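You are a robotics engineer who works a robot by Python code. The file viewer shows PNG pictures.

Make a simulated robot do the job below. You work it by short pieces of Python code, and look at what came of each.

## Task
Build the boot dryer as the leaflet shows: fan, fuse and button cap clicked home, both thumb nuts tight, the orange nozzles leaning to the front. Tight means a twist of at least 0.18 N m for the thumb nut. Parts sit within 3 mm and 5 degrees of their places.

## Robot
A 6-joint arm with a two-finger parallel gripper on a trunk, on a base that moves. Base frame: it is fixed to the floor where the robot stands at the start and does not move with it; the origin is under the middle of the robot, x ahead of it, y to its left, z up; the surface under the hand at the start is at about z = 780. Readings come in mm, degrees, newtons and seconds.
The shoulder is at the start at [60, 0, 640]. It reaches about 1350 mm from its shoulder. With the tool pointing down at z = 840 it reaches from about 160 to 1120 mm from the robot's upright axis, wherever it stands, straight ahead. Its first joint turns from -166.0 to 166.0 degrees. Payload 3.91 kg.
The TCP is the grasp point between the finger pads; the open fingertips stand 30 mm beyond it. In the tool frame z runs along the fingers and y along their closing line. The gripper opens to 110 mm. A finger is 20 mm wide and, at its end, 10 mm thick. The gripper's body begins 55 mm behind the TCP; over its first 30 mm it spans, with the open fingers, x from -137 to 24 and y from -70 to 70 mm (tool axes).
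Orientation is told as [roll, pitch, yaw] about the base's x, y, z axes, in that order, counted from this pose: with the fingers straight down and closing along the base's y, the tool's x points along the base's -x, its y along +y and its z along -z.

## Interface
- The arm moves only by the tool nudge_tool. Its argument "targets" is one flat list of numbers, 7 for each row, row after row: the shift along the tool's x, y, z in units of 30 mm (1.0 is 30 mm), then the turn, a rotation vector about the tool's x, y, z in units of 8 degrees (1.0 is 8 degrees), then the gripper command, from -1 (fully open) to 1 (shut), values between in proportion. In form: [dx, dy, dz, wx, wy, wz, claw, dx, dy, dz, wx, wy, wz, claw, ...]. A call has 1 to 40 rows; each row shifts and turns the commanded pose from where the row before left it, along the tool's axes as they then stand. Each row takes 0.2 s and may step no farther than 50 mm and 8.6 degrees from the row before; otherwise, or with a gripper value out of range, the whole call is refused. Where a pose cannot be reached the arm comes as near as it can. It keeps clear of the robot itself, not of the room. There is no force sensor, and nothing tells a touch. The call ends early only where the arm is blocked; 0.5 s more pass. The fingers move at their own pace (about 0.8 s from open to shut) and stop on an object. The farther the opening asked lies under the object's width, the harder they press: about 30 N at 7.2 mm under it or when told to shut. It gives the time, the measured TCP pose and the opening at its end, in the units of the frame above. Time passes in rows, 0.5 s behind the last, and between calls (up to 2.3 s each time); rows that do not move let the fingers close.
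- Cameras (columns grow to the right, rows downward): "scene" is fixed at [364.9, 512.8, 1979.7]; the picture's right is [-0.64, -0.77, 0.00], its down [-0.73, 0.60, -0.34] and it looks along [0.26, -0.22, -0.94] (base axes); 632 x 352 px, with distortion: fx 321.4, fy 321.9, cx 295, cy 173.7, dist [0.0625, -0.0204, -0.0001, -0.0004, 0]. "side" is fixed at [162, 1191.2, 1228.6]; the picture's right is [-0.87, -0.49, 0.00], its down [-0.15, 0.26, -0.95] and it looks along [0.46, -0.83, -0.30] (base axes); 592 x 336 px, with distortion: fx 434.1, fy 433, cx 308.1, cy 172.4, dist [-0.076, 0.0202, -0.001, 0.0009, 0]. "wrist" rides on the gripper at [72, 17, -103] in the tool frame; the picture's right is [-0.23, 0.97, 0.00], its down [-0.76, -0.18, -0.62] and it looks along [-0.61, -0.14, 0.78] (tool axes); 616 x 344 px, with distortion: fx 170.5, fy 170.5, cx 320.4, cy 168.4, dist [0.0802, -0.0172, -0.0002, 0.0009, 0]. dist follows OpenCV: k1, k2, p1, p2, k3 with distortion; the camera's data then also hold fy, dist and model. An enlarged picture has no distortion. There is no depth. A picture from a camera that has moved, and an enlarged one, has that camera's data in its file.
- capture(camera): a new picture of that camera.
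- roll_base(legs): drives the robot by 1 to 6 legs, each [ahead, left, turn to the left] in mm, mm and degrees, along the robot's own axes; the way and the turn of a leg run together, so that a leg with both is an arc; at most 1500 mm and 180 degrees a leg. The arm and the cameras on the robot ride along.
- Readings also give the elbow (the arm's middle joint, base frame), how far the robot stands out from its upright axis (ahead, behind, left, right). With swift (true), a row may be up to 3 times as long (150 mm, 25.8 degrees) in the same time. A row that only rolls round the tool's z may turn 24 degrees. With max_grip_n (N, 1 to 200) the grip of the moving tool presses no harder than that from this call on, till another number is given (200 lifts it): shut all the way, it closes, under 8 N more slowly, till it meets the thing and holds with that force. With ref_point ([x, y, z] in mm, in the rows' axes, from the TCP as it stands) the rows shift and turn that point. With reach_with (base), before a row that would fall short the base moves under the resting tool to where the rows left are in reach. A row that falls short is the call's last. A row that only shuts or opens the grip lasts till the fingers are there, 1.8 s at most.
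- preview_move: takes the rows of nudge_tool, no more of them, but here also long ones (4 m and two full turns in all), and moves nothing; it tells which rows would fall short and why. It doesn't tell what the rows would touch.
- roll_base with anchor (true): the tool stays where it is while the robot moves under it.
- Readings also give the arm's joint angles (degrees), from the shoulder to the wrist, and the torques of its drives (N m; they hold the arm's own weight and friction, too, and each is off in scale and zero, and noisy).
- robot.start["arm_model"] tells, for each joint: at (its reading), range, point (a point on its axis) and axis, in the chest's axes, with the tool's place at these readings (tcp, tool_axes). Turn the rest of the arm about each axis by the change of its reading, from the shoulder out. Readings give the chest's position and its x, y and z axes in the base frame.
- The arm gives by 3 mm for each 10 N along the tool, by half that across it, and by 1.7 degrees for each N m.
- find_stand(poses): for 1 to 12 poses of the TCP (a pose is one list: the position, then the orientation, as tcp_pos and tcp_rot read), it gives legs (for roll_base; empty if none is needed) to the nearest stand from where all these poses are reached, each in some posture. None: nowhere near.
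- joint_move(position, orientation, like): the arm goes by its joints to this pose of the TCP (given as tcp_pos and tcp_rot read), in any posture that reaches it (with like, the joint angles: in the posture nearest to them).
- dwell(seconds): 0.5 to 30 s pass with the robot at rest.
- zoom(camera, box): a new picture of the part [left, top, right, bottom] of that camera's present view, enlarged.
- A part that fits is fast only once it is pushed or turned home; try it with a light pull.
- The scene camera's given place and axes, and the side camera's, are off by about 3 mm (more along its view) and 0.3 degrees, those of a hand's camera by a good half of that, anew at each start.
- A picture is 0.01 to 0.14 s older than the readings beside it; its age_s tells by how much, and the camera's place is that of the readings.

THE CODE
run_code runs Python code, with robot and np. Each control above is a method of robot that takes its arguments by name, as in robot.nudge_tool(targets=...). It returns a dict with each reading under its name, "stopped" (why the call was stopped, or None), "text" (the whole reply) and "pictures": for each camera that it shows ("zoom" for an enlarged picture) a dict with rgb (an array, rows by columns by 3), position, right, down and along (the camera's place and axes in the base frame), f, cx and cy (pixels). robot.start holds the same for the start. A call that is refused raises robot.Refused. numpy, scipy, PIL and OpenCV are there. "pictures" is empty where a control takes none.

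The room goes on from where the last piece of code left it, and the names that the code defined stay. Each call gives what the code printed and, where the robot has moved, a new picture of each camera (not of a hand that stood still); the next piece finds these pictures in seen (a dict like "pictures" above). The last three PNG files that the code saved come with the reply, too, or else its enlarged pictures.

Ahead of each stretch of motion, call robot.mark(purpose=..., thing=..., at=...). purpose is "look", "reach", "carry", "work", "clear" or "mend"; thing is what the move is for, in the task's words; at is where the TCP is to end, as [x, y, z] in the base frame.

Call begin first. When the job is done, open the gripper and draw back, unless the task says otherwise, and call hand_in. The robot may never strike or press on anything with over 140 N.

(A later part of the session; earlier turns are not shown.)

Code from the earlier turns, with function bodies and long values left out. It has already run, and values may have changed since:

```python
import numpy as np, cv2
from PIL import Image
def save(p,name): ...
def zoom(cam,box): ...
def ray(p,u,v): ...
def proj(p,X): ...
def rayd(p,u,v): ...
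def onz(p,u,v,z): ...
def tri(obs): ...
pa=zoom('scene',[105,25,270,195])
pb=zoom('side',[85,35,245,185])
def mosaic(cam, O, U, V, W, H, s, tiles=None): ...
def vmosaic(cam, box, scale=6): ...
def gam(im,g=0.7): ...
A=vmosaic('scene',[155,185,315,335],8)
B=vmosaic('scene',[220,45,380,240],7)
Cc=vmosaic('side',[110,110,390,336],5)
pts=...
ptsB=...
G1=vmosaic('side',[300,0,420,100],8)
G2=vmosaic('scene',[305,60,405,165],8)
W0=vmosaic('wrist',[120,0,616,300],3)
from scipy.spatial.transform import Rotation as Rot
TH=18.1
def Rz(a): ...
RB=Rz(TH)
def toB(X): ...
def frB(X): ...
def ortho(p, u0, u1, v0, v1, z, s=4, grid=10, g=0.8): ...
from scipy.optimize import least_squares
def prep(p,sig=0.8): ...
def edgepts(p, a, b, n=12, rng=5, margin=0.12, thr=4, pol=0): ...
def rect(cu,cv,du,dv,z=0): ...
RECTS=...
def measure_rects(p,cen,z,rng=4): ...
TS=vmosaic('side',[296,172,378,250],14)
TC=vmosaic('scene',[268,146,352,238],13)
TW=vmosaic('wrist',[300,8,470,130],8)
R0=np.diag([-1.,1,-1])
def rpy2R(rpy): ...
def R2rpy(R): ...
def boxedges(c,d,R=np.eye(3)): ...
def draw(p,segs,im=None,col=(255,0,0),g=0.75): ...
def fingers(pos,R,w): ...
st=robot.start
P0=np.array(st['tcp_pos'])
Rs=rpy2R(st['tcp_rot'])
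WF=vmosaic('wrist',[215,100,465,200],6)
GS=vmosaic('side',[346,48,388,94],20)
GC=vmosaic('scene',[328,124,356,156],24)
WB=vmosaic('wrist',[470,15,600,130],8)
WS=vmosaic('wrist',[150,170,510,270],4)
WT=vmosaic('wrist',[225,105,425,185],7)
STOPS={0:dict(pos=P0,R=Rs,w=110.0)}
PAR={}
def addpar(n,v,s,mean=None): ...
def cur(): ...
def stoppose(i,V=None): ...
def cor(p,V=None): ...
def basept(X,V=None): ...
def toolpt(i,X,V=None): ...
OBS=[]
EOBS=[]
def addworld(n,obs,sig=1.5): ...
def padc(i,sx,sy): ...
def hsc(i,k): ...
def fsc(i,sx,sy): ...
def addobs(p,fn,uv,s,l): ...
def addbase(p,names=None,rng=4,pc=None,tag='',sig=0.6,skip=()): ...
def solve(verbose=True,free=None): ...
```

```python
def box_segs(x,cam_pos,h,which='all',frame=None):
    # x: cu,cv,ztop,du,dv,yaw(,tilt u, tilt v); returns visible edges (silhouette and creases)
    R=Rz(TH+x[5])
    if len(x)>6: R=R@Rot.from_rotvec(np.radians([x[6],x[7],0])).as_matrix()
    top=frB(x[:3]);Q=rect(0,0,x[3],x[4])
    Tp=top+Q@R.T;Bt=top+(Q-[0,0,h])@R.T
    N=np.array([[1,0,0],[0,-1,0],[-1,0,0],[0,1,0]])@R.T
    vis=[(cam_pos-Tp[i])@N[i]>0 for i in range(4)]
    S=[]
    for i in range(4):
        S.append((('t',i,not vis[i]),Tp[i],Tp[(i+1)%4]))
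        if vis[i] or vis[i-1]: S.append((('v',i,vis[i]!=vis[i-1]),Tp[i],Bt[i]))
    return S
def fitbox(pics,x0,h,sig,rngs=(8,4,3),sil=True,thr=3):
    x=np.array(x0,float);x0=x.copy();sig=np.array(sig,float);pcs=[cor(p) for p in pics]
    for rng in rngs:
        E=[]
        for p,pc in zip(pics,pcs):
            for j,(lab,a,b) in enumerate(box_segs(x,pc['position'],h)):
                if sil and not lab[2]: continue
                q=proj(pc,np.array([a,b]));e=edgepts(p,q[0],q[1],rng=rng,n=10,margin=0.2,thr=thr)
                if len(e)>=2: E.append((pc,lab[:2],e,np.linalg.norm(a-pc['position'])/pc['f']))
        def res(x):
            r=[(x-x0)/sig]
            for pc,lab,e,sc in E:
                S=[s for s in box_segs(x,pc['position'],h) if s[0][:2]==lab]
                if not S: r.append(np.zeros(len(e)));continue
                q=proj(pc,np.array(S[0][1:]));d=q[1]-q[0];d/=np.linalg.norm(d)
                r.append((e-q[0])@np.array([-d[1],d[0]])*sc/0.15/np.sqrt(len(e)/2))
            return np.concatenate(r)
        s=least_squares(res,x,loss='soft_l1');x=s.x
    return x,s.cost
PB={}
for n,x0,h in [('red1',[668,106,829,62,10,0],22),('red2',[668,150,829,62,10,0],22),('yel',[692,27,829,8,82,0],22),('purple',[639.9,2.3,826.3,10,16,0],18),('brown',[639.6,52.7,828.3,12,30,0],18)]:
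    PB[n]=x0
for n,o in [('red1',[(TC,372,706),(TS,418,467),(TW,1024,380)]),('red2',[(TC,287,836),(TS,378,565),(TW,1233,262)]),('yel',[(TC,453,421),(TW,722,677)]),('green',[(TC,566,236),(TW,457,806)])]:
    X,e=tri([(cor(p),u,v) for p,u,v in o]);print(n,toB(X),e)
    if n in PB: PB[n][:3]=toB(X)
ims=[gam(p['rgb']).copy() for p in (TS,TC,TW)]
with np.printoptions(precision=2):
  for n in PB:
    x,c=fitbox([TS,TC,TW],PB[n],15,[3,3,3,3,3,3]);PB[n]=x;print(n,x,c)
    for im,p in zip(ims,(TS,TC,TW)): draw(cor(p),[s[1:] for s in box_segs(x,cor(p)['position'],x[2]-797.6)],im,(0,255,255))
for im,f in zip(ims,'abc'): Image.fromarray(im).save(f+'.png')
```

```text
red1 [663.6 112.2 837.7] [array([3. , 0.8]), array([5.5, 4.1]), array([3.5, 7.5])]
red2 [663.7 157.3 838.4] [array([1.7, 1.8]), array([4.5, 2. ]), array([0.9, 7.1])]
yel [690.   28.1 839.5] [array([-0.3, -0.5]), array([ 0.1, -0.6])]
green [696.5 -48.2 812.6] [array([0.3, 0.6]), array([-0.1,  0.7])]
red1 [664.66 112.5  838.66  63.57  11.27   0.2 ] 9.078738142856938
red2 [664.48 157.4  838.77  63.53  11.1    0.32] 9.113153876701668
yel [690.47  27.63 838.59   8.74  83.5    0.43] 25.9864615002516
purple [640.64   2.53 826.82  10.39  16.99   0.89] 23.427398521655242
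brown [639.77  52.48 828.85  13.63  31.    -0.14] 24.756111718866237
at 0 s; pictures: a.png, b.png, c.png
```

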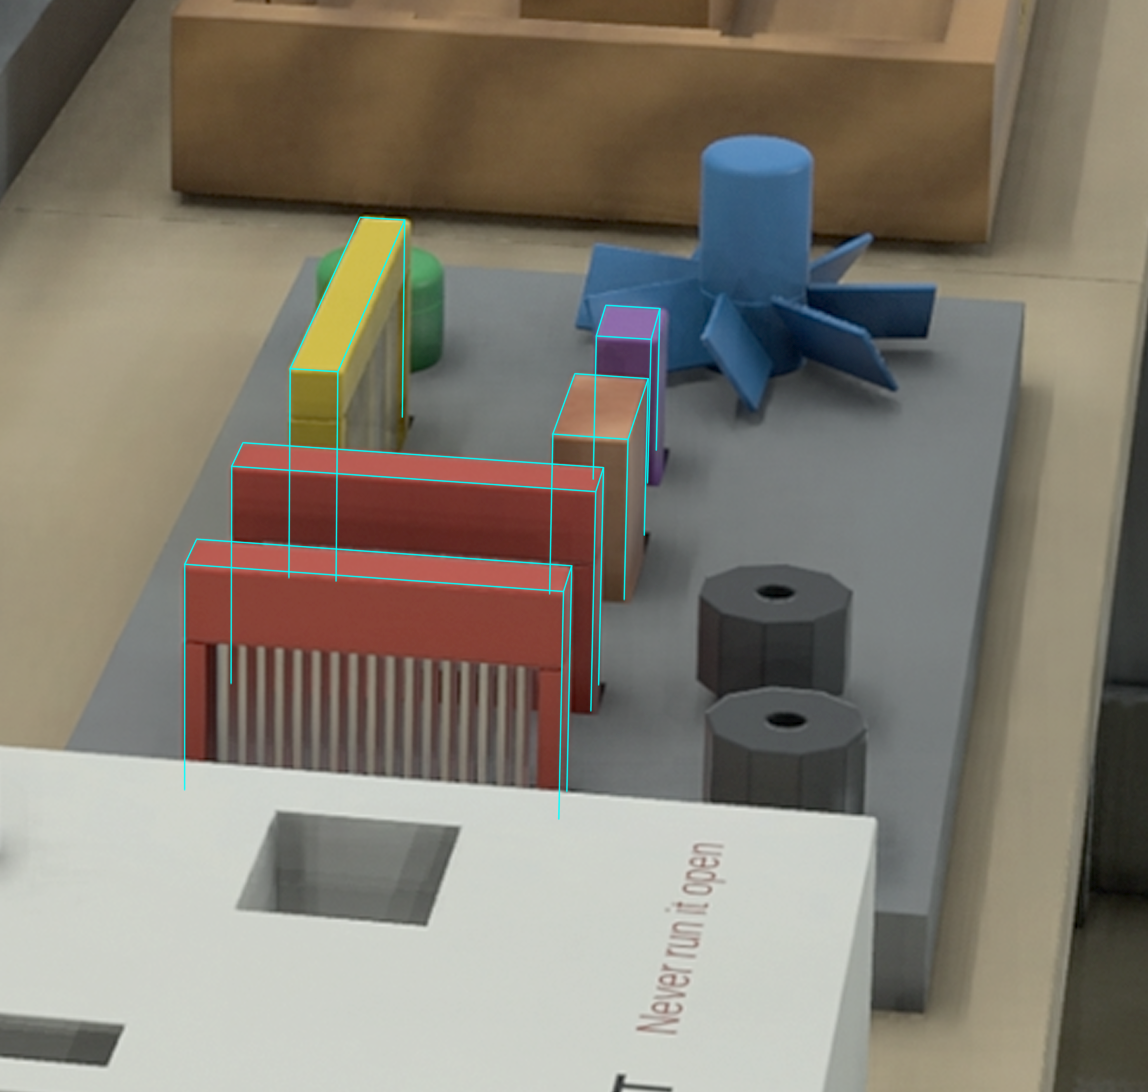

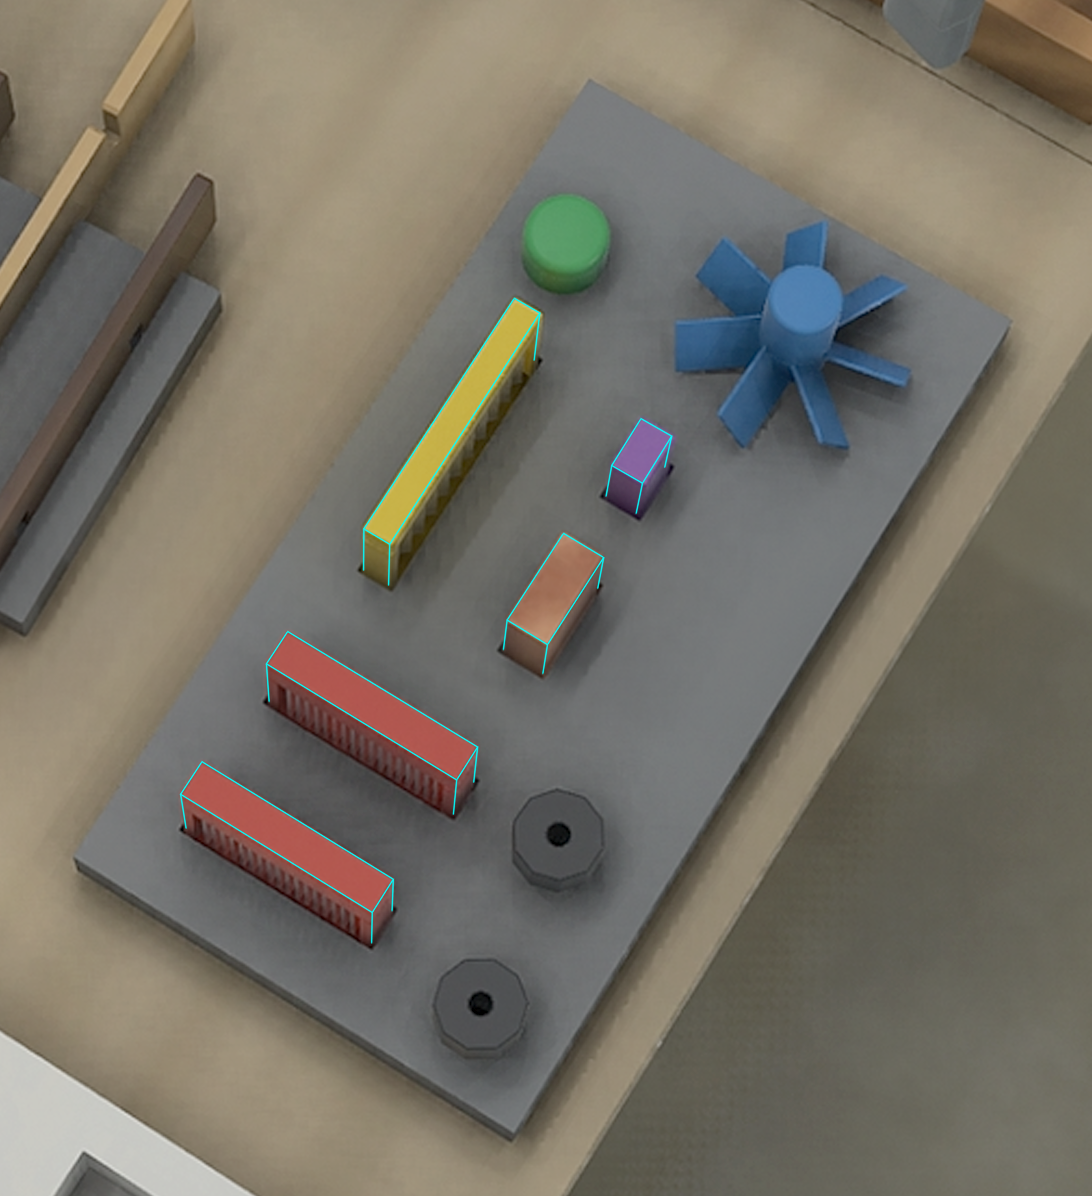

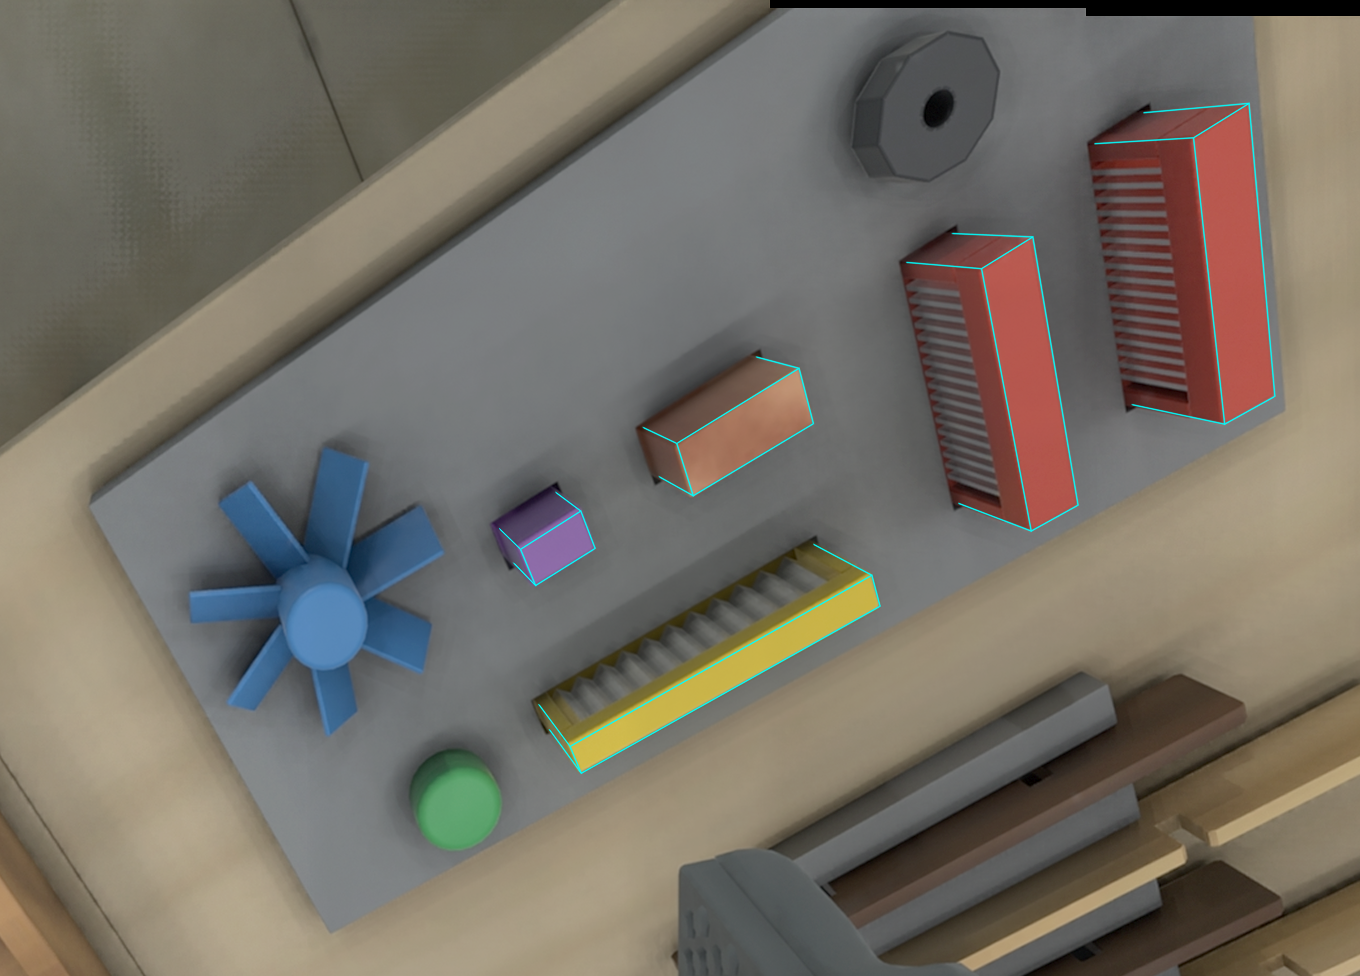

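```python
def t2(*o):
    X,e=tri([(cor(p),u,v) for p,u,v in o]);return toB(X),np.abs(e).max()
def zb(p,u,v,z): return toB(onz(cor(p),u,v,z))
for k,(a,b) in pts.items():
    if k[:2] in('cv','st','bt'): print(k,t2((A,*a),(Cc,*b)))
for k,(a,b) in ptsB.items(): print(k,t2((B,*a),(Cc,*b)))
print('shelf top edge', [zb(A,u,v,z) for z in (950,) for u,v in[(352,0),(200,210),(0,472)]])
print('shelf low edge', [zb(A,u,v,z) for z in (932,) for u,v in[(381,0),(245,180),(0,487)]])
CS=vmosaic('side',[105,235,215,325],11);CS['cam']='side';Image.fromarray(gam(CS['rgb'])).save('a.png')
CA=vmosaic('scene',[158,192,222,270],14);CA['cam']='scene';Image.fromarray(gam(CA['rgb'])).save('b.png')
SH=vmosaic('side',[0,90,300,336],4);SH['cam']='side';Image.fromarray(gam(SH['rgb'])).save('c.png')
```

```text
cvFR (array([892.2, 315.8, 811.8]), np.float64(0.0))
cvFL (array([846.8, 449. , 811.2]), np.float64(2.9))
cvBL (array([981.3, 494.7, 812.2]), np.float64(0.6))
cvear1 (array([911.5, 531.8, 783.2]), np.float64(0.6))
cvear2 (array([882.1, 521.3, 781.5]), np.float64(0.7))
cvhole (array([902. , 511.8, 783.5]), np.float64(0.1))
studR (array([704. , 284.7, 858.1]), np.float64(0.3))
studL (array([704.8, 508.3, 858.1]), np.float64(1.0))
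btn (array([600.7, 396.2, 852.7]), np.float64(0.2))
trayBR (array([ 720.8, -102.3,  795.7]), np.float64(1.7))
trayFR (array([ 570.6, -102.4,  796.9]), np.float64(0.6))
trayFL (array([569.8, 186.9, 797.2]), np.float64(0.4))
rackFL (array([ 801.4, -117.5,  811.1]), np.float64(0.8))
rackBL (array([ 928.5, -118.6,  811. ]), np.float64(0.5))
rackFLb (array([ 801.7, -119.7,  780.3]), np.float64(0.7))
tube1a (array([ 846.3, -169.7,  936.1]), np.float64(1.7))
tube1b (array([ 815.4, -173. ,  935. ]), np.float64(0.4))
tube1c (array([ 815.4, -134. ,  935.6]), np.float64(1.6))
tube1d (array([ 847.2, -131.8,  936.3]), np.float64(0.3))
tube6a (array([ 915.3, -405.2,  934.7]), np.float64(0.3))
tube6b (array([ 883.2, -406.4,  934.3]), np.float64(0.9))
tube6c (array([ 883.4, -366.9,  936.4]), np.float64(2.7))
tube6d (array([ 915.4, -364.9,  936.8]), np.float64(0.6))
fan (array([622.3, -56. , 842.6]), np.float64(0.2))
nut1 (array([601.9, 111.6, 819.9]), np.float64(0.1))
nut2 (array([595. , 164.7, 819.7]), np.float64(0.1))
green (array([695.9, -46.8, 818.5]), np.float64(0.0))
teal1 (array([ 900. , -156.1,  895.7]), np.float64(0.5))
teal2 (array([ 899.5, -272.6,  895.4]), np.float64(0.9))
or1 (array([ 940.5, -210.9,  892.2]), np.float64(0.2))
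or2 (array([ 939.6, -328.3,  892.5]), np.float64(0.6))
leafsh (array([ 955.5, -108.7,  952. ]), np.float64(0.0))
shelfleg (array([ 966.5, -172.2,  781.5]), np.float64(0.4))
shelf top edge [array([956. , 269.9, 950. ]), array([952.5, 374.9, 950. ]), array([951.9, 500.1, 950. ])]
shelf low edge [array([953.3, 261.4, 932. ]), array([952.6, 354.7, 932. ]), array([955.8, 506.8, 932. ])]
at 0 s; pictures: a.png, b.png, c.png
```

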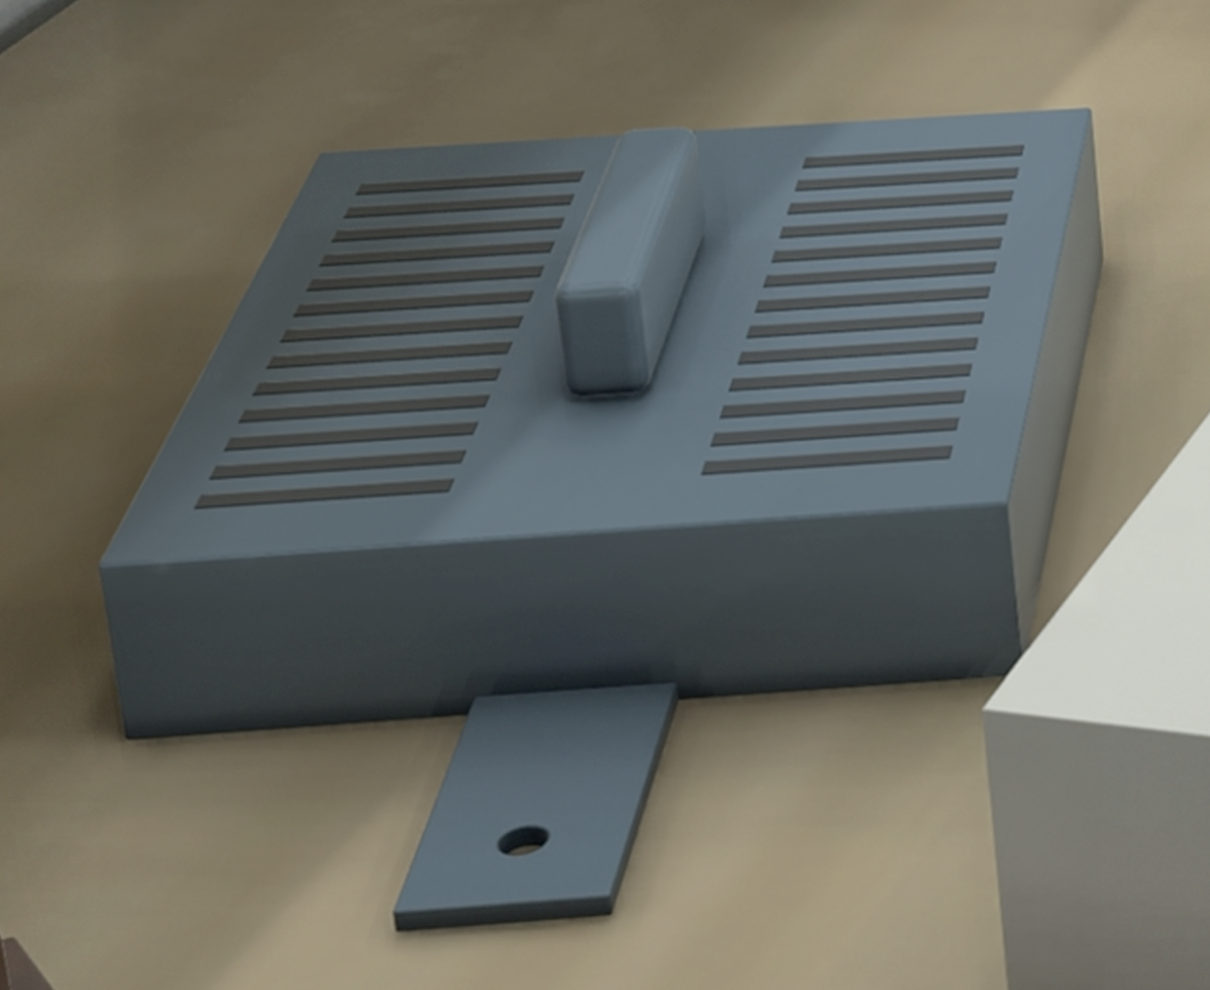

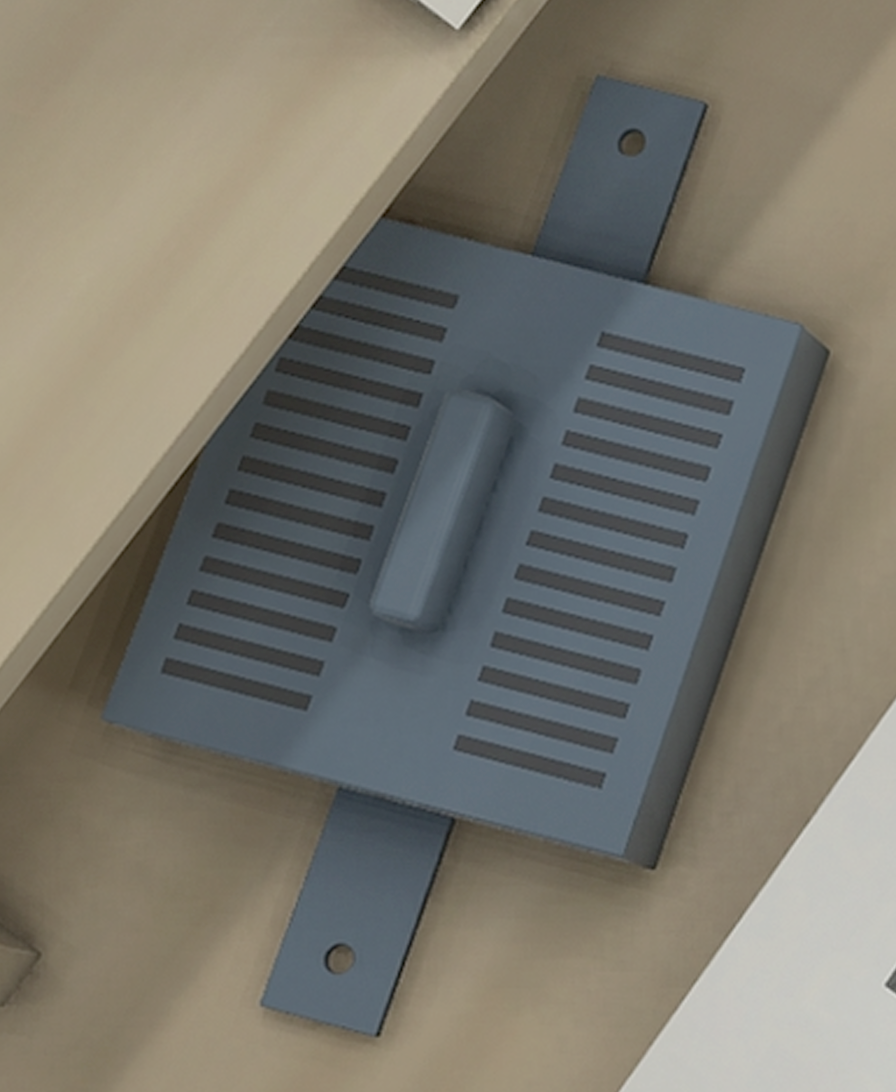

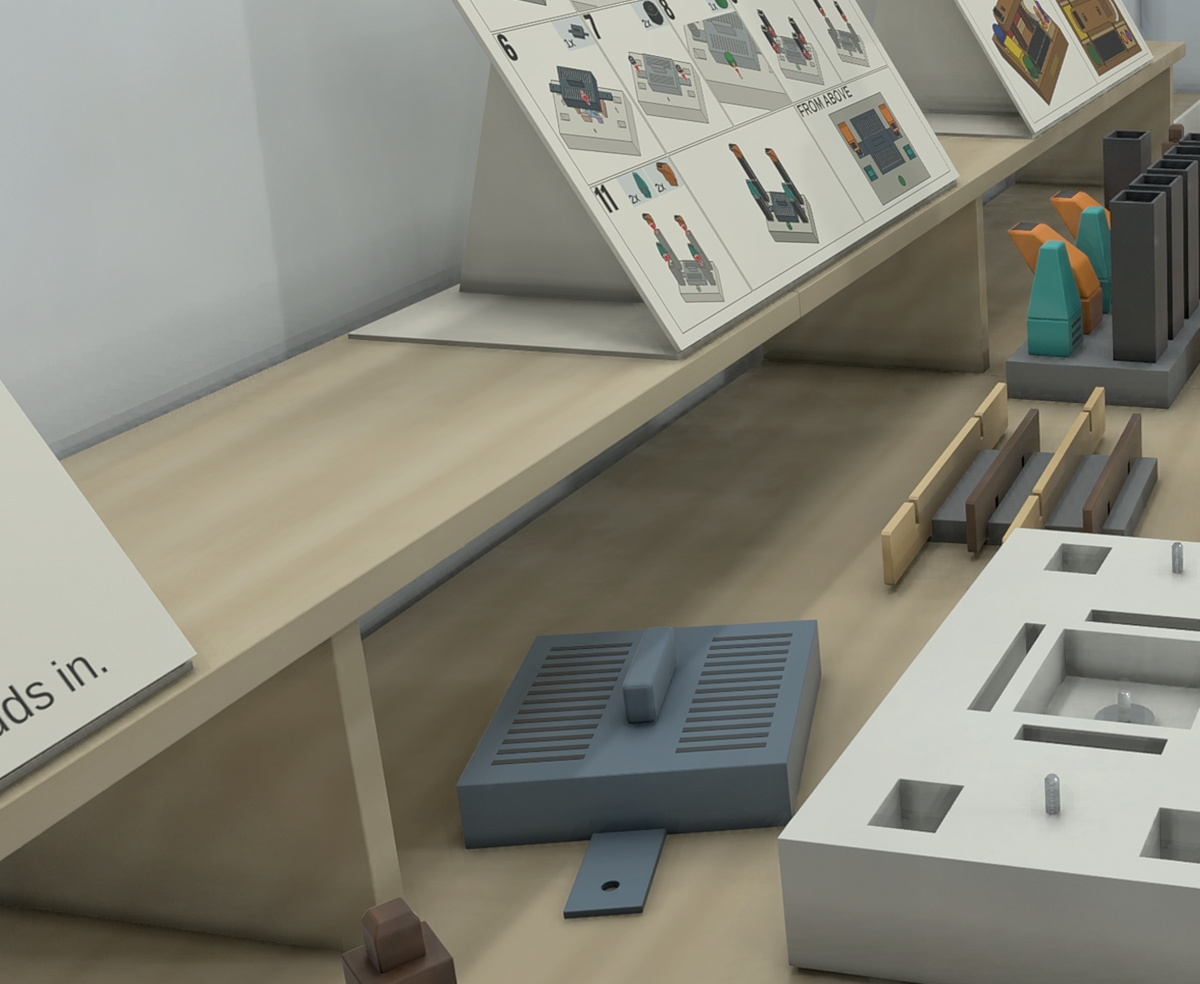

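```python
def tt(*o):
    X,e=tri([(cor(p),u,v) for p,u,v in o]);return (X-P0)@Rs,np.abs(e).max()
print('cop -x+y top',tt((G1,160,228),(G2,133,212)))
print('cop +x+y top',tt((G1,243,235),(G2,190,268)))
print('cop -x+y bot',tt((G1,121,417),(G2,87,315)))
print('cop +x+y bot',tt((G1,228,432),(G2,138,385)))
print('hinge',tt((G1,298,181),(G2,267,239)))
print('housing +x+y bot',tt((G1,556,439),(G2,362,641)))
def ony(p,u,v,y):
    pc=cor(p);d=rayd(pc,u,v)@Rs;o=(pc['position']-P0)@Rs;return o+d*(y-o[1])/d[1]
for n,u,v,y in[('cop far top',320,278,-45),('cop far bot',296,459,-45),('lens',133,432,15),('lens2',249,459,15),('camtop',768,181,25),('camtop2',812,188,10),('camR',847,238,20),('cambot',806,297,20),('camL',722,238,25),('cambotL',748,282,25),('cable',785,155,20),('flangeR',680,150,0),('flangeL',448,200,0),('boxL',406,360,15),('wristbot',540,68,45)]:
    print(n,ony(G1,u,v,y))
RK=vmosaic('side',[243,116,318,198],14);RK['cam']='side';Image.fromarray(gam(RK['rgb'])).save('a.png')
RC=vmosaic('scene',[266,50,340,146],12);RC['cam']='scene';Image.fromarray(gam(RC['rgb'])).save('b.png')
print('leaflet2 corner',t2((B,480,178),(Cc,742,66)))
print('leaflet1',[t2((dict(pa,cam='scene'),*a),(dict(pb,cam='side'),*b)) for a,b in [((164,231),(131,30)),((364,11),(348,23)),((467,160),(465,225)),((320,349),(313,319))]])
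print('leaflet3',zb(SH,196,655,952))
print('shelf edge side',[zb(SH,u,v,948) for u,v in[(0,828),(400,551),(800,292),(1150,66)]],[zb(SH,u,v,932) for u,v in[(0,860),(360,617),(800,316),(1150,80)]])
print('shelf edge scene',[zb(CA,u,v,948) for u,v in[(520,0),(260,332),(0,668)]],[zb(CA,u,v,932) for u,v in[(550,0),(385,212),(0,706)]])
```

```text
cop -x+y top (array([-126.8,   33.5, -118.2]), np.float64(3.2))
cop +x+y top (array([ -98.2,   31.8, -116. ]), np.float64(5.8))
cop -x+y bot (array([-134. ,   44.2,  -58.6]), np.float64(0.1))
cop +x+y bot (array([-98.2,  46. , -55.2]), np.float64(12.5))
hinge (array([ -85.1,   14.2, -132.5]), np.float64(0.2))
housing +x+y bot (array([ 22.9,  54.3, -55. ]), np.float64(0.9))
cop far top [-104.1  -45.  -102.5]
cop far bot [-112.  -45.  -42.]
lens [-145.    15.   -52.6]
lens2 [-101.    15.   -44.7]
camtop [  76.4   25.  -130.1]
camtop2 [  85.4   10.  -128.3]
camR [ 100.3   20.  -113.7]
cambot [ 88.7  20.  -96.7]
camL [  62.9   25.  -113.9]
cambotL [  71.9   25.  -101.1]
cable [  79.6   20.  -137.6]
flangeR [  39.3    0.  -140.3]
flangeL [ -38.3    0.  -126.4]
boxL [-44.9  15.  -77. ]
wristbot [   9.6   45.  -162.9]
leaflet2 corner (array([ 951. , -280.6,  954.9]), np.float64(1.4))
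leaflet1 [(array([1106.9,  309.6, 1215.1]), np.float64(0.5)), (array([1103.9, -107.2, 1216.5]), np.float64(1.1)), (array([ 954.4, -103.9,  954. ]), np.float64(0.0)), (array([958. , 309. , 953.1]), np.float64(1.7))]
leaflet3 [963.6 635.8 952. ]
shelf edge side [array([947.8, 729.9, 948. ]), array([955. , 540.8, 948. ]), array([953.9, 175.3, 948. ]), array([ 950.4, -688.7,  948. ])] [array([957.9, 723.8, 932. ]), array([956.7, 565.9, 932. ]), array([956.9, 171.5, 932. ]), array([ 952.4, -696.1,  932. ])]
shelf edge scene [array([952.5, 296.1, 948. ]), array([953.4, 392.5, 948. ]), array([953.6, 484.8, 948. ])] [array([953.2, 291. , 932. ]), array([953.7, 354. , 932. ]), array([954.8, 493.2, 932. ])]
at 0 s; pictures: a.png, b.png
```

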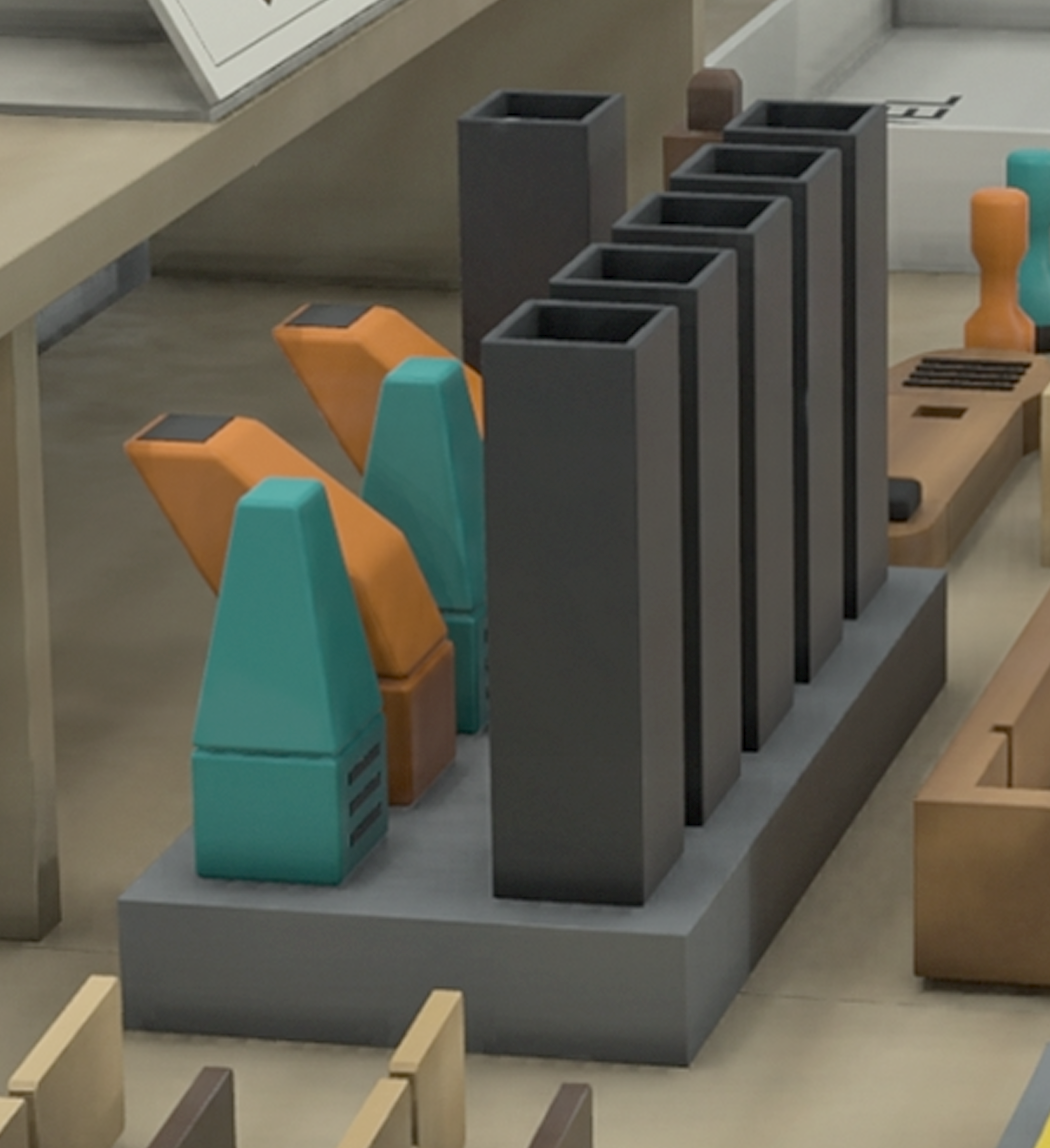

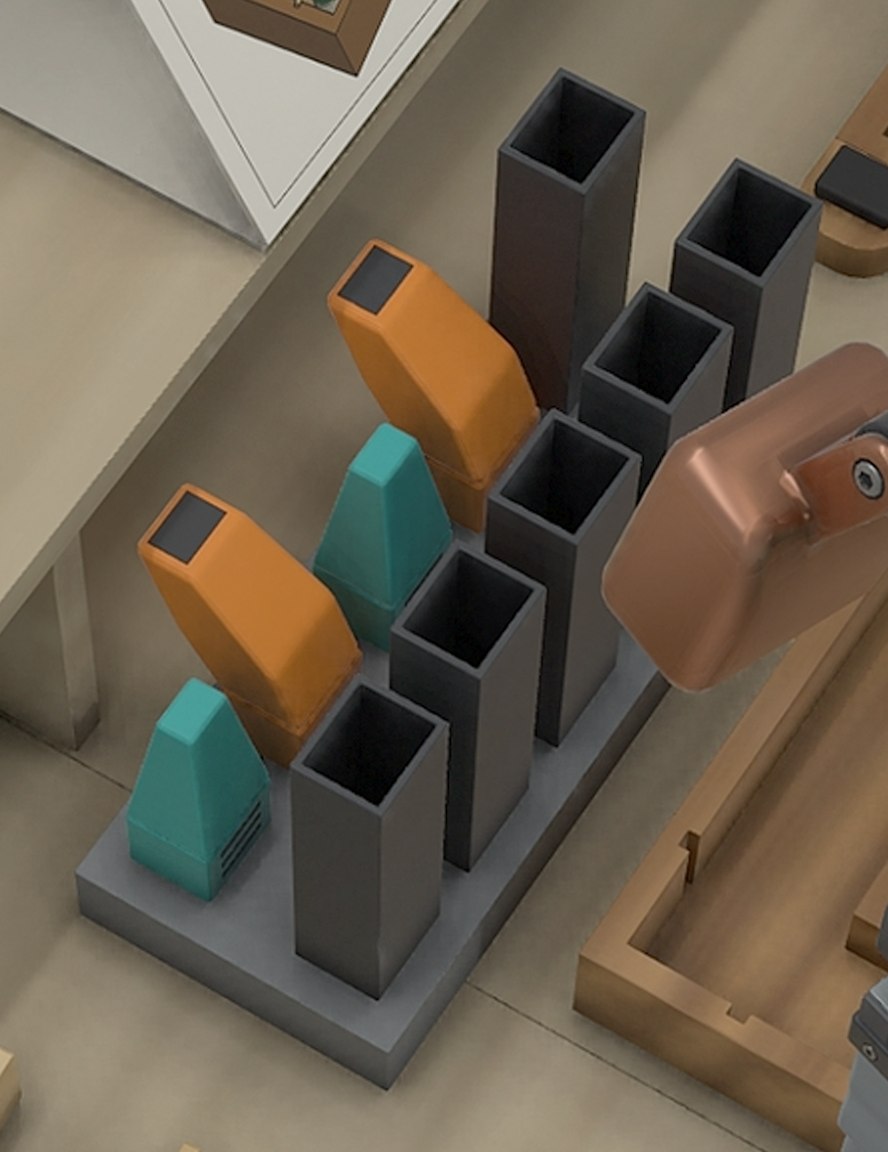

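```python
AM=robot.start['arm_model'];JA=np.array(AM['axis']);JP=np.array(AM['point']);J0=np.array(AM['at']);JR=np.array(AM['range'])
TA=np.array(AM['tool_axes']).T;TP=np.array(AM['tcp']);ACT=[0,1,3,4,5,6]
def fk(q,chest):
    R=np.eye(3);t=np.zeros(3);pts_=[]
    for i in ACT:
        Ri=Rot.from_rotvec(JA[i]/np.linalg.norm(JA[i])*np.radians(q[i]-J0[i])).as_matrix()
        pts_.append(R@JP[i]+t)
        t=t+R@(JP[i]-Ri@JP[i]);R=R@Ri
    cp,cR=chest
    return cp+cR@(R@TP+t),cR@R@TA,[cp+cR@x for x in pts_]
def ik(pos,R,chest,q0):
    def res(x):
        q=np.zeros(7);q[ACT]=x;p,Rr,_=fk(q,chest)
        return np.r_[p-pos,Rot.from_matrix(Rr@R.T).as_rotvec()*300]
    s=least_squares(res,np.array(q0,float)[ACT],method='lm');q=np.zeros(7);q[ACT]=s.x;return q,np.linalg.norm(s.fun)
CH0=(np.array(st['chest position']),np.array(st['chest axes']).T)
print(fk(J0,CH0)[:2])
def Rg(psi=0,tilt=0,th=None):
    # tool rotation: yaw psi in the bench frame; tilt>0 leans the hand's body toward its wrist-camera side
    return Rz((TH if th is None else th)+psi)@Rot.from_euler('y',-tilt,degrees=True).as_matrix()@R0
def boxpts(lo,hi,step=6):
    ax=[np.linspace(l,h,max(2,int(np.ceil((h-l)/step))+1)) for l,h in zip(lo,hi)]
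    G=np.stack(np.meshgrid(*ax,indexing='ij'),-1).reshape(-1,3)
    m=np.any((G==np.array(lo))|(G==np.array(hi)),1);return G[m]
def sph(c,r,n=150):
    i=np.arange(n)+.5;ph=np.arccos(1-2*i/n);t=np.pi*(1+5**.5)*i
    return np.array(c)+r*np.stack([np.cos(t)*np.sin(ph),np.sin(t)*np.sin(ph),np.cos(ph)],1)
def cyl(r,z0,z1): return np.array([[r*np.cos(a),r*np.sin(a),z] for a in np.linspace(0,6.28,30) for z in np.linspace(z0,z1,8)])
HB={'housing':boxpts([-24,-56,-103],[24,56,-55]),'box':boxpts([-45,-18,-97],[-24,18,-58]),'copper':np.vstack([boxpts([-137,-46,-120],[-95,46,-55]),boxpts([-135,-20,-55],[-97,20,-46])]),
 'arm':boxpts([-95,-18,-142],[-35,18,-116]),'cam':np.vstack([sph([81,19,-114],21),sph([80,20,-135],5,20)]),'flange':cyl(39,-165,-103),'wrist':sph([0,0,-205],66,300)}
def handpts(w):
    H=dict(HB);f=[]
    for s in(-1,1):
        f+=[boxpts([-10,w/2,5],[10,w/2+10,30],4)*[1,s,1],boxpts([-11,w/2,-55],[11,w/2+17,5],5)*[1,s,1]]
    H['fingers']=np.vstack(f);return H
def sdbox(P,c,d,R=None):
    Q=P-np.array(c)
    if R is not None: Q=Q@R
    q=np.abs(Q)-np.array(d)/2;return np.linalg.norm(np.maximum(q,0),axis=1)+np.minimum(q.max(1),0)
def leafbox(u0,v0,v1):
    R=Rot.from_euler('y',29.6,degrees=True).as_matrix()
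    return (np.array([u0,(v0+v1)/2,950])+R@[3,0,152],[8,v1-v0,304],R)
ENV={'bench':([900,0,760],[690,3000,42],None),'shelf':([1100,0,940],[298,3000,18],None),'leaf1':leafbox(953,-110,312),'leaf2':leafbox(948,-720,-278),'leaf3':leafbox(958,633,1050),
 'leg1':([1090,-180,856],[252,20,152],None),'leg2':([1090,560,856],[252,40,152],None),
 'base':([690,396.3,811.5],[230,300,61],None),'tray':([645,43,789],[150,290,17],None),'rack':([865,-270,796],[128,304,30],None),'shoebox':([660,-280,802],[155,265,42],None),'slats':([830,90,800],[110,240,40],None)}
def clear(posB,R,w,env=None,skip=(),top=3):
    env=env or ENV;RBt=RB.T@R;out=[]
    for hn,H in handpts(w).items():
        P=np.array(posB)+H@RBt.T
        for en,(c,d,Rb) in env.items():
            if en in skip or (hn,en) in skip: continue
            out.append((round(float(sdbox(P,c,d,Rb).min()),1),hn,en))
    return sorted(out)[:top]
E1=dict(ENV);E1['inner']=([705,396.3,855],[120,124,28],None);E1['cover']=([937,405.4,796.5],[142,142,31],Rz(18.3))
print('cover')
for psi,tilt in[(18.3,30),(18.3,35),(18.3,40),(18.3,45),(18.3,50),(198.3,-10),(198.3,-15),(198.3,-20),(198.3,-25)]:
    R=Rg(psi,tilt);zt=812+2+10*abs(np.sin(np.radians(tilt)));tip=np.array([937,405.4,zt])+Rz(18.3)@[ (826-zt)*np.tan(np.radians(abs(tilt)))*0.8,0,0]
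    print(psi,tilt,tip,clear(tip-30*(RB.T@R)[:,2],R,72,E1,skip=[('fingers','cover')]))
print('nozzles')
for v in(-156,-214,-272,-330):
  for psi,tilt,zt in[(0,35,820),(0,45,820),(-180,-10,825),(-180,-15,825),(-180,-20,825),(-180,-10,845),(-180,-15,845),(-180,0,845)]:
    R=Rg(psi,tilt);tip=np.array([900,v,zt]);print(v,psi,tilt,zt,clear(tip-30*(RB.T@R)[:,2],R,48,skip=[('fingers','rack')],top=2),clear(tip-30*(RB.T@R)[:,2]+[0,0,30],R,48,top=1))
```

```text
(array([ 582.1,   97.6, 1134.2]), array([[-1.,  0.,  0.],
       [ 0.,  1., -0.],
       [-0., -0., -1.]]))
cover
18.3 30 [940.1 406.4 819. ] [(-8.9, 'copper', 'shelf'), (15.3, 'box', 'shelf'), (25.0, 'housing', 'shelf')]
18.3 35 [940.3 406.5 819.7] [(-8.3, 'copper', 'shelf'), (15.2, 'cam', 'inner'), (22.4, 'box', 'shelf')]
18.3 40 [940.6 406.6 820.4] [(-8.0, 'copper', 'shelf'), (3.9, 'cam', 'inner'), (15.9, 'cam', 'base')]
18.3 45 [940.7 406.6 821.1] [(-5.6, 'copper', 'shelf'), (-2.3, 'cam', 'inner'), (2.7, 'cam', 'base')]
18.3 50 [940.9 406.7 821.7] [(-10.7, 'cam', 'base'), (-5.1, 'cam', 'inner'), (-0.1, 'copper', 'shelf')]
198.3 -10 [938.4 405.9 815.7] [(-7.4, 'housing', 'shelf'), (1.7, 'cam', 'shelf'), (2.6, 'flange', 'shelf')]
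198.3 -15 [938.9 406.  816.6] [(0.8, 'housing', 'shelf'), (6.8, 'cam', 'shelf'), (8.9, 'flange', 'shelf')]
198.3 -20 [939.4 406.2 817.4] [(0.7, 'copper', 'base'), (4.3, 'copper', 'inner'), (8.6, 'housing', 'shelf')]
198.3 -25 [939.8 406.3 818.2] [(-11.9, 'copper', 'base'), (-3.5, 'copper', 'inner'), (13.0, 'cam', 'shelf')]
nozzles
-156 0 35 820 [(0.0, 'copper', 'leaf1'), (1.3, 'copper', 'shelf')] [(13.7, 'copper', 'leaf1')]
-156 0 45 820 [(21.0, 'copper', 'shelf'), (22.2, 'cam', 'shoebox')] [(31.9, 'fingers', 'rack')]
-156 -180 -10 825 [(11.0, 'cam', 'shelf'), (28.9, 'cam', 'leg1')] [(41.0, 'cam', 'shelf')]
-156 -180 -15 825 [(16.6, 'cam', 'shelf'), (37.1, 'cam', 'leg1')] [(41.4, 'fingers', 'rack')]
-156 -180 -20 825 [(25.0, 'cam', 'shelf'), (28.9, 'copper', 'shoebox')] [(40.6, 'fingers', 'rack')]
-156 -180 -10 845 [(31.0, 'cam', 'shelf'), (42.1, 'housing', 'shelf')] [(44.4, 'housing', 'shelf')]
-156 -180 -15 845 [(36.2, 'cam', 'shelf'), (49.8, 'housing', 'shelf')] [(51.8, 'housing', 'shelf')]
-156 -180 0 845 [(19.1, 'cam', 'shelf'), (27.0, 'housing', 'shelf')] [(29.2, 'housing', 'shelf')]
-214 0 35 820 [(1.3, 'copper', 'shelf'), (18.0, 'copper', 'leaf2')] [(20.3, 'copper', 'leaf2')]
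-214 0 45 820 [(20.9, 'cam', 'shoebox'), (21.0, 'copper', 'shelf')] [(31.9, 'fingers', 'rack')]
-214 -180 -10 825 [(11.0, 'cam', 'shelf'), (24.8, 'cam', 'leaf2')] [(29.6, 'cam', 'leaf2')]
-214 -180 -15 825 [(16.6, 'cam', 'shelf'), (29.4, 'cam', 'leaf2')] [(37.5, 'cam', 'leaf2')]
-214 -180 -20 825 [(25.0, 'cam', 'shelf'), (28.9, 'copper', 'shoebox')] [(40.6, 'fingers', 'rack')]
-214 -180 -10 845 [(27.8, 'cam', 'leaf2'), (31.0, 'cam', 'shelf')] [(35.1, 'cam', 'leaf2')]
-214 -180 -15 845 [(34.7, 'cam', 'leaf2'), (36.2, 'cam', 'shelf')] [(44.2, 'cam', 'leaf2')]
-214 -180 0 845 [(19.1, 'cam', 'shelf'), (24.1, 'cam', 'leaf2')] [(24.5, 'cam', 'leaf2')]
-272 0 35 820 [(-4.0, 'copper', 'leaf2'), (1.3, 'copper', 'shelf')] [(2.1, 'copper', 'leaf2')]
-272 0 45 820 [(13.9, 'copper', 'leaf2'), (20.9, 'cam', 'shoebox')] [(28.8, 'copper', 'leaf2')]
-272 -180 -10 825 [(-3.8, 'cam', 'leaf2'), (11.0, 'cam', 'shelf')] [(2.4, 'cam', 'leaf2')]
-272 -180 -15 825 [(1.6, 'cam', 'leaf2'), (16.6, 'cam', 'shelf')] [(16.4, 'cam', 'leaf2')]
-272 -180 -20 825 [(15.4, 'cam', 'leaf2'), (25.0, 'cam', 'shelf')] [(30.2, 'cam', 'leaf2')]
-272 -180 -10 845 [(-2.6, 'cam', 'leaf2'), (31.0, 'cam', 'shelf')] [(12.2, 'cam', 'leaf2')]
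-272 -180 -15 845 [(11.4, 'cam', 'leaf2'), (36.2, 'cam', 'shelf')] [(26.3, 'cam', 'leaf2')]
-272 -180 0 845 [(-3.9, 'cam', 'leaf2'), (19.1, 'cam', 'shelf')] [(-3.8, 'cam', 'leaf2')]
-330 0 35 820 [(-4.0, 'copper', 'leaf2'), (1.3, 'copper', 'shelf')] [(2.1, 'copper', 'leaf2')]
-330 0 45 820 [(13.9, 'copper', 'leaf2'), (20.9, 'cam', 'shoebox')] [(28.8, 'copper', 'leaf2')]
-330 -180 -10 825 [(-3.8, 'cam', 'leaf2'), (11.0, 'cam', 'shelf')] [(2.4, 'cam', 'leaf2')]
-330 -180 -15 825 [(1.6, 'cam', 'leaf2'), (16.6, 'cam', 'shelf')] [(16.4, 'cam', 'leaf2')]
-330 -180 -20 825 [(15.4, 'cam', 'leaf2'), (25.0, 'cam', 'shelf')] [(30.2, 'cam', 'leaf2')]
-330 -180 -10 845 [(-2.6, 'cam', 'leaf2'), (31.0, 'cam', 'shelf')] [(12.2, 'cam', 'leaf2')]
-330 -180 -15 845 [(11.4, 'cam', 'leaf2'), (36.2, 'cam', 'shelf')] [(26.3, 'cam', 'leaf2')]
-330 -180 0 845 [(-3.9, 'cam', 'leaf2'), (19.1, 'cam', 'shelf')] [(-3.8, 'cam', 'leaf2')]
at 0 s; pictures: none, as the robot has not moved
```

```python
def tcp_from_tip(tipB,R): return frB(tipB)-30*R[:,2]
KEY={'orL':([760,514.5,1140],0,-20),'orL0':([760,514.5,1105],0,-20),'orR':([760,278,1140],0,-20),'orL15':([760,514.5,1160],0,-15),'cover':([937,405,817],198.3,-17.5),'covput':([705,396,880],180,-17.5),'or2':([900,-330,825],-180,-20),'or1':([900,-214,825],-180,-20),
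'teal':([900,-272,822],0,45),'tealL':([650,514,980],0,45),'tealR':([650,278,980],0,45),'nut2':([595,165,800],0,0),'fan':([622,-57,820],0,0),'tube6':([899,-386,905],-90,0),'t2L':([760,514,1100],-90,0)}
def evalstand(u,v):
    ch=(frB([u,v,639.8]),np.eye(3));out={}
    for k,(tip,psi,tilt) in KEY.items():
        R=Rg(psi,tilt);p=tcp_from_tip(tip,R);az=np.degrees(np.arctan2(p[1]-ch[0][1],p[0]-ch[0][0]))
        q,e=ik(p,R,ch,[-az,20,0,70,0,90,az-psi-TH]);out[k]=(q,e)
    return out
for u,v in[(58,-18),(150,0),(220,-60),(220,0),(220,60),(220,150),(260,0),(260,100),(280,50)]:
    o=evalstand(u,v)
    print(u,v,' '.join('%s:%s'%(k,'X' if e>1 else '%.0f(j%d)'%(np.minimum(q-JR[:,0],JR[:,1]-q)[ACT].min(),ACT[np.argmin(np.minimum(q-JR[:,0],JR[:,1]-q)[ACT])])) for k,(q,e) in o.items()))
```

```text
58 -18 orL:X orL0:X orR:-14(j5) orL15:X cover:1(j6) covput:32(j6) or2:18(j6) or1:9(j6) teal:47(j3) tealL:54(j3) tealR:36(j3) nut2:32(j3) fan:33(j3) tube6:26(j5) t2L:3(j5)
150 0 orL:-14(j5) orL0:-8(j5) orR:-7(j5) orL15:-13(j5) cover:3(j6) covput:36(j6) or2:24(j6) or1:14(j6) teal:37(j3) tealL:46(j3) tealR:29(j3) nut2:23(j3) fan:25(j3) tube6:32(j5) t2L:12(j5)
220 -60 orL:-10(j5) orL0:-5(j5) orR:-4(j5) orL15:-10(j5) cover:11(j6) covput:42(j3) or2:22(j6) or1:10(j6) teal:28(j3) tealL:48(j3) tealR:28(j3) nut2:20(j3) fan:18(j3) tube6:36(j5) t2L:13(j5)
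220 0 orL:-7(j5) orL0:-2(j5) orR:-4(j5) orL15:-6(j5) cover:6(j6) covput:38(j3) or2:27(j6) or1:17(j6) teal:30(j3) tealL:42(j3) tealR:25(j3) nut2:17(j3) fan:19(j3) tube6:35(j5) t2L:15(j5)
220 60 orL:-5(j5) orL0:-1(j5) orR:-4(j5) orL15:-4(j5) cover:2(j6) covput:34(j3) or2:32(j6) or1:22(j6) teal:34(j3) tealL:37(j3) tealR:22(j3) nut2:16(j3) fan:20(j3) tube6:33(j5) t2L:17(j5)
220 150 orL:-4(j5) orL0:0(j5) orR:-4(j5) orL15:-2(j5) cover:-6(j6) covput:27(j6) or2:37(j6) or1:30(j6) teal:40(j3) tealL:30(j3) tealR:19(j3) nut2:15(j3) fan:23(j3) tube6:30(j5) t2L:18(j5)
260 0 orL:-4(j5) orL0:0(j5) orR:-2(j5) orL15:-3(j5) cover:8(j6) covput:35(j3) or2:29(j6) or1:18(j6) teal:27(j3) tealL:40(j3) tealR:23(j3) nut2:14(j3) fan:16(j3) tube6:36(j5) t2L:16(j5)
260 100 orL:-3(j5) orL0:1(j5) orR:-3(j5) orL15:-1(j5) cover:-0(j6) covput:29(j3) or2:37(j6) or1:28(j6) teal:33(j3) tealL:32(j3) tealR:19(j3) nut2:12(j3) fan:18(j3) tube6:34(j5) t2L:18(j5)
280 50 orL:-2(j5) orL0:2(j5) orR:-2(j5) orL15:-1(j5) cover:5(j6) covput:30(j3) or2:35(j6) or1:24(j6) teal:28(j3) tealL:35(j3) tealR:20(j3) nut2:11(j3) fan:15(j3) tube6:36(j5) t2L:18(j5)
at 0 s; pictures: none, as the robot has not moved
```

```python
for p in (RK,RC): pass
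for n,a,b in[('top BL',(140,545),(124,444)),('top BR',(186,483),(165,413)),('top FR',(240,510),(255,416)),('top FL',(183,583),(213,452)),('mid FR',(330,592),(404,530)),('mid FL',(272,673),(356,567)),('box FL',(293,738),(408,680)),('box FR',(361,655),(452,638)),('box FLb',(289,768),(409,806)),
 ('teal box BL',(128,822),(192,748)),('teal box FL',(208,868),(342,757)),('teal box FR',(271,786),(386,712)),('teal FLb',(208,900),(342,885)),('teal BLb',(131,860),(197,878))]:
    print(n,t2((RC,*a),(RK,*b)))
TB={}
with np.printoptions(precision=2):
  for i,(u,v) in enumerate([(831,-152),(831,-210.5),(831,-269),(831,-327.5),(831,-386),(899,-386)]):
    x,c=fitbox([RC,RK],[u,v,935.5,32,38,0],40,[3,3,2,.5,.5,2],sil=False,rngs=(6,4,3));TB[i]=x;print(i,x,c)
im=gam(RC['rgb']).copy();im2=gam(RK['rgb']).copy()
for x in TB.values():
    draw(cor(RC),[s[1:] for s in box_segs(x,cor(RC)['position'],124)],im,(0,255,255));draw(cor(RK),[s[1:] for s in box_segs(x,cor(RK)['position'],124)],im2,(0,255,255))
Image.fromarray(im).save('a.png');Image.fromarray(im2).save('b.png')
WL=vmosaic('side',[245,240,345,300],14);WL['cam']='side';Image.fromarray(gam(WL['rgb'],0.9)).save('c.png')
```

```text
top BL (array([ 949.8, -197.5,  892. ]), np.float64(1.6))
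top BR (array([ 949.4, -225.5,  892.5]), np.float64(0.5))
top FR (array([ 928.2, -226.3,  892.7]), np.float64(1.5))
top FL (array([ 928.4, -192.8,  892.6]), np.float64(3.3))
mid FR (array([ 894.9, -230. ,  866.2]), np.float64(3.7))
mid FL (array([ 894.9, -192.6,  867.3]), np.float64(0.1))
box FL (array([ 882.9, -187.6,  842.9]), np.float64(3.8))
box FR (array([ 882.4, -228.1,  841.2]), np.float64(0.8))
box FLb (array([ 886.4, -192.5,  811.6]), np.float64(10.6))
teal box BL (array([ 914.4, -131.2,  841.7]), np.float64(3.7))
teal box FL (array([ 881.3, -131.1,  841.8]), np.float64(0.1))
teal box FR (array([ 881.4, -169.1,  840.6]), np.float64(2.6))
teal FLb (array([ 883.9, -134.3,  811.4]), np.float64(3.3))
teal BLb (array([ 915.6, -133. ,  811.3]), np.float64(0.8))
0 [ 831.69 -152.54  936.1    33.55   39.36   -0.14] 22.727665638548935
1 [ 831.78 -211.76  935.87   33.53   37.46   -1.28] 38.107337165014044
2 [ 830.19 -269.93  935.89   30.8    37.23   -1.33] 25.18316946865217
3 [ 831.36 -327.91  935.94   33.55   37.31   -1.22] 36.24904476412024
4 [ 831.25 -385.95  935.79   33.64   36.96   -1.44] 38.40430326645184
5 [ 899.4  -386.33  935.56   33.64   37.01   -1.4 ] 58.462187212311406
at 0 s; pictures: a.png, b.png, c.png
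```

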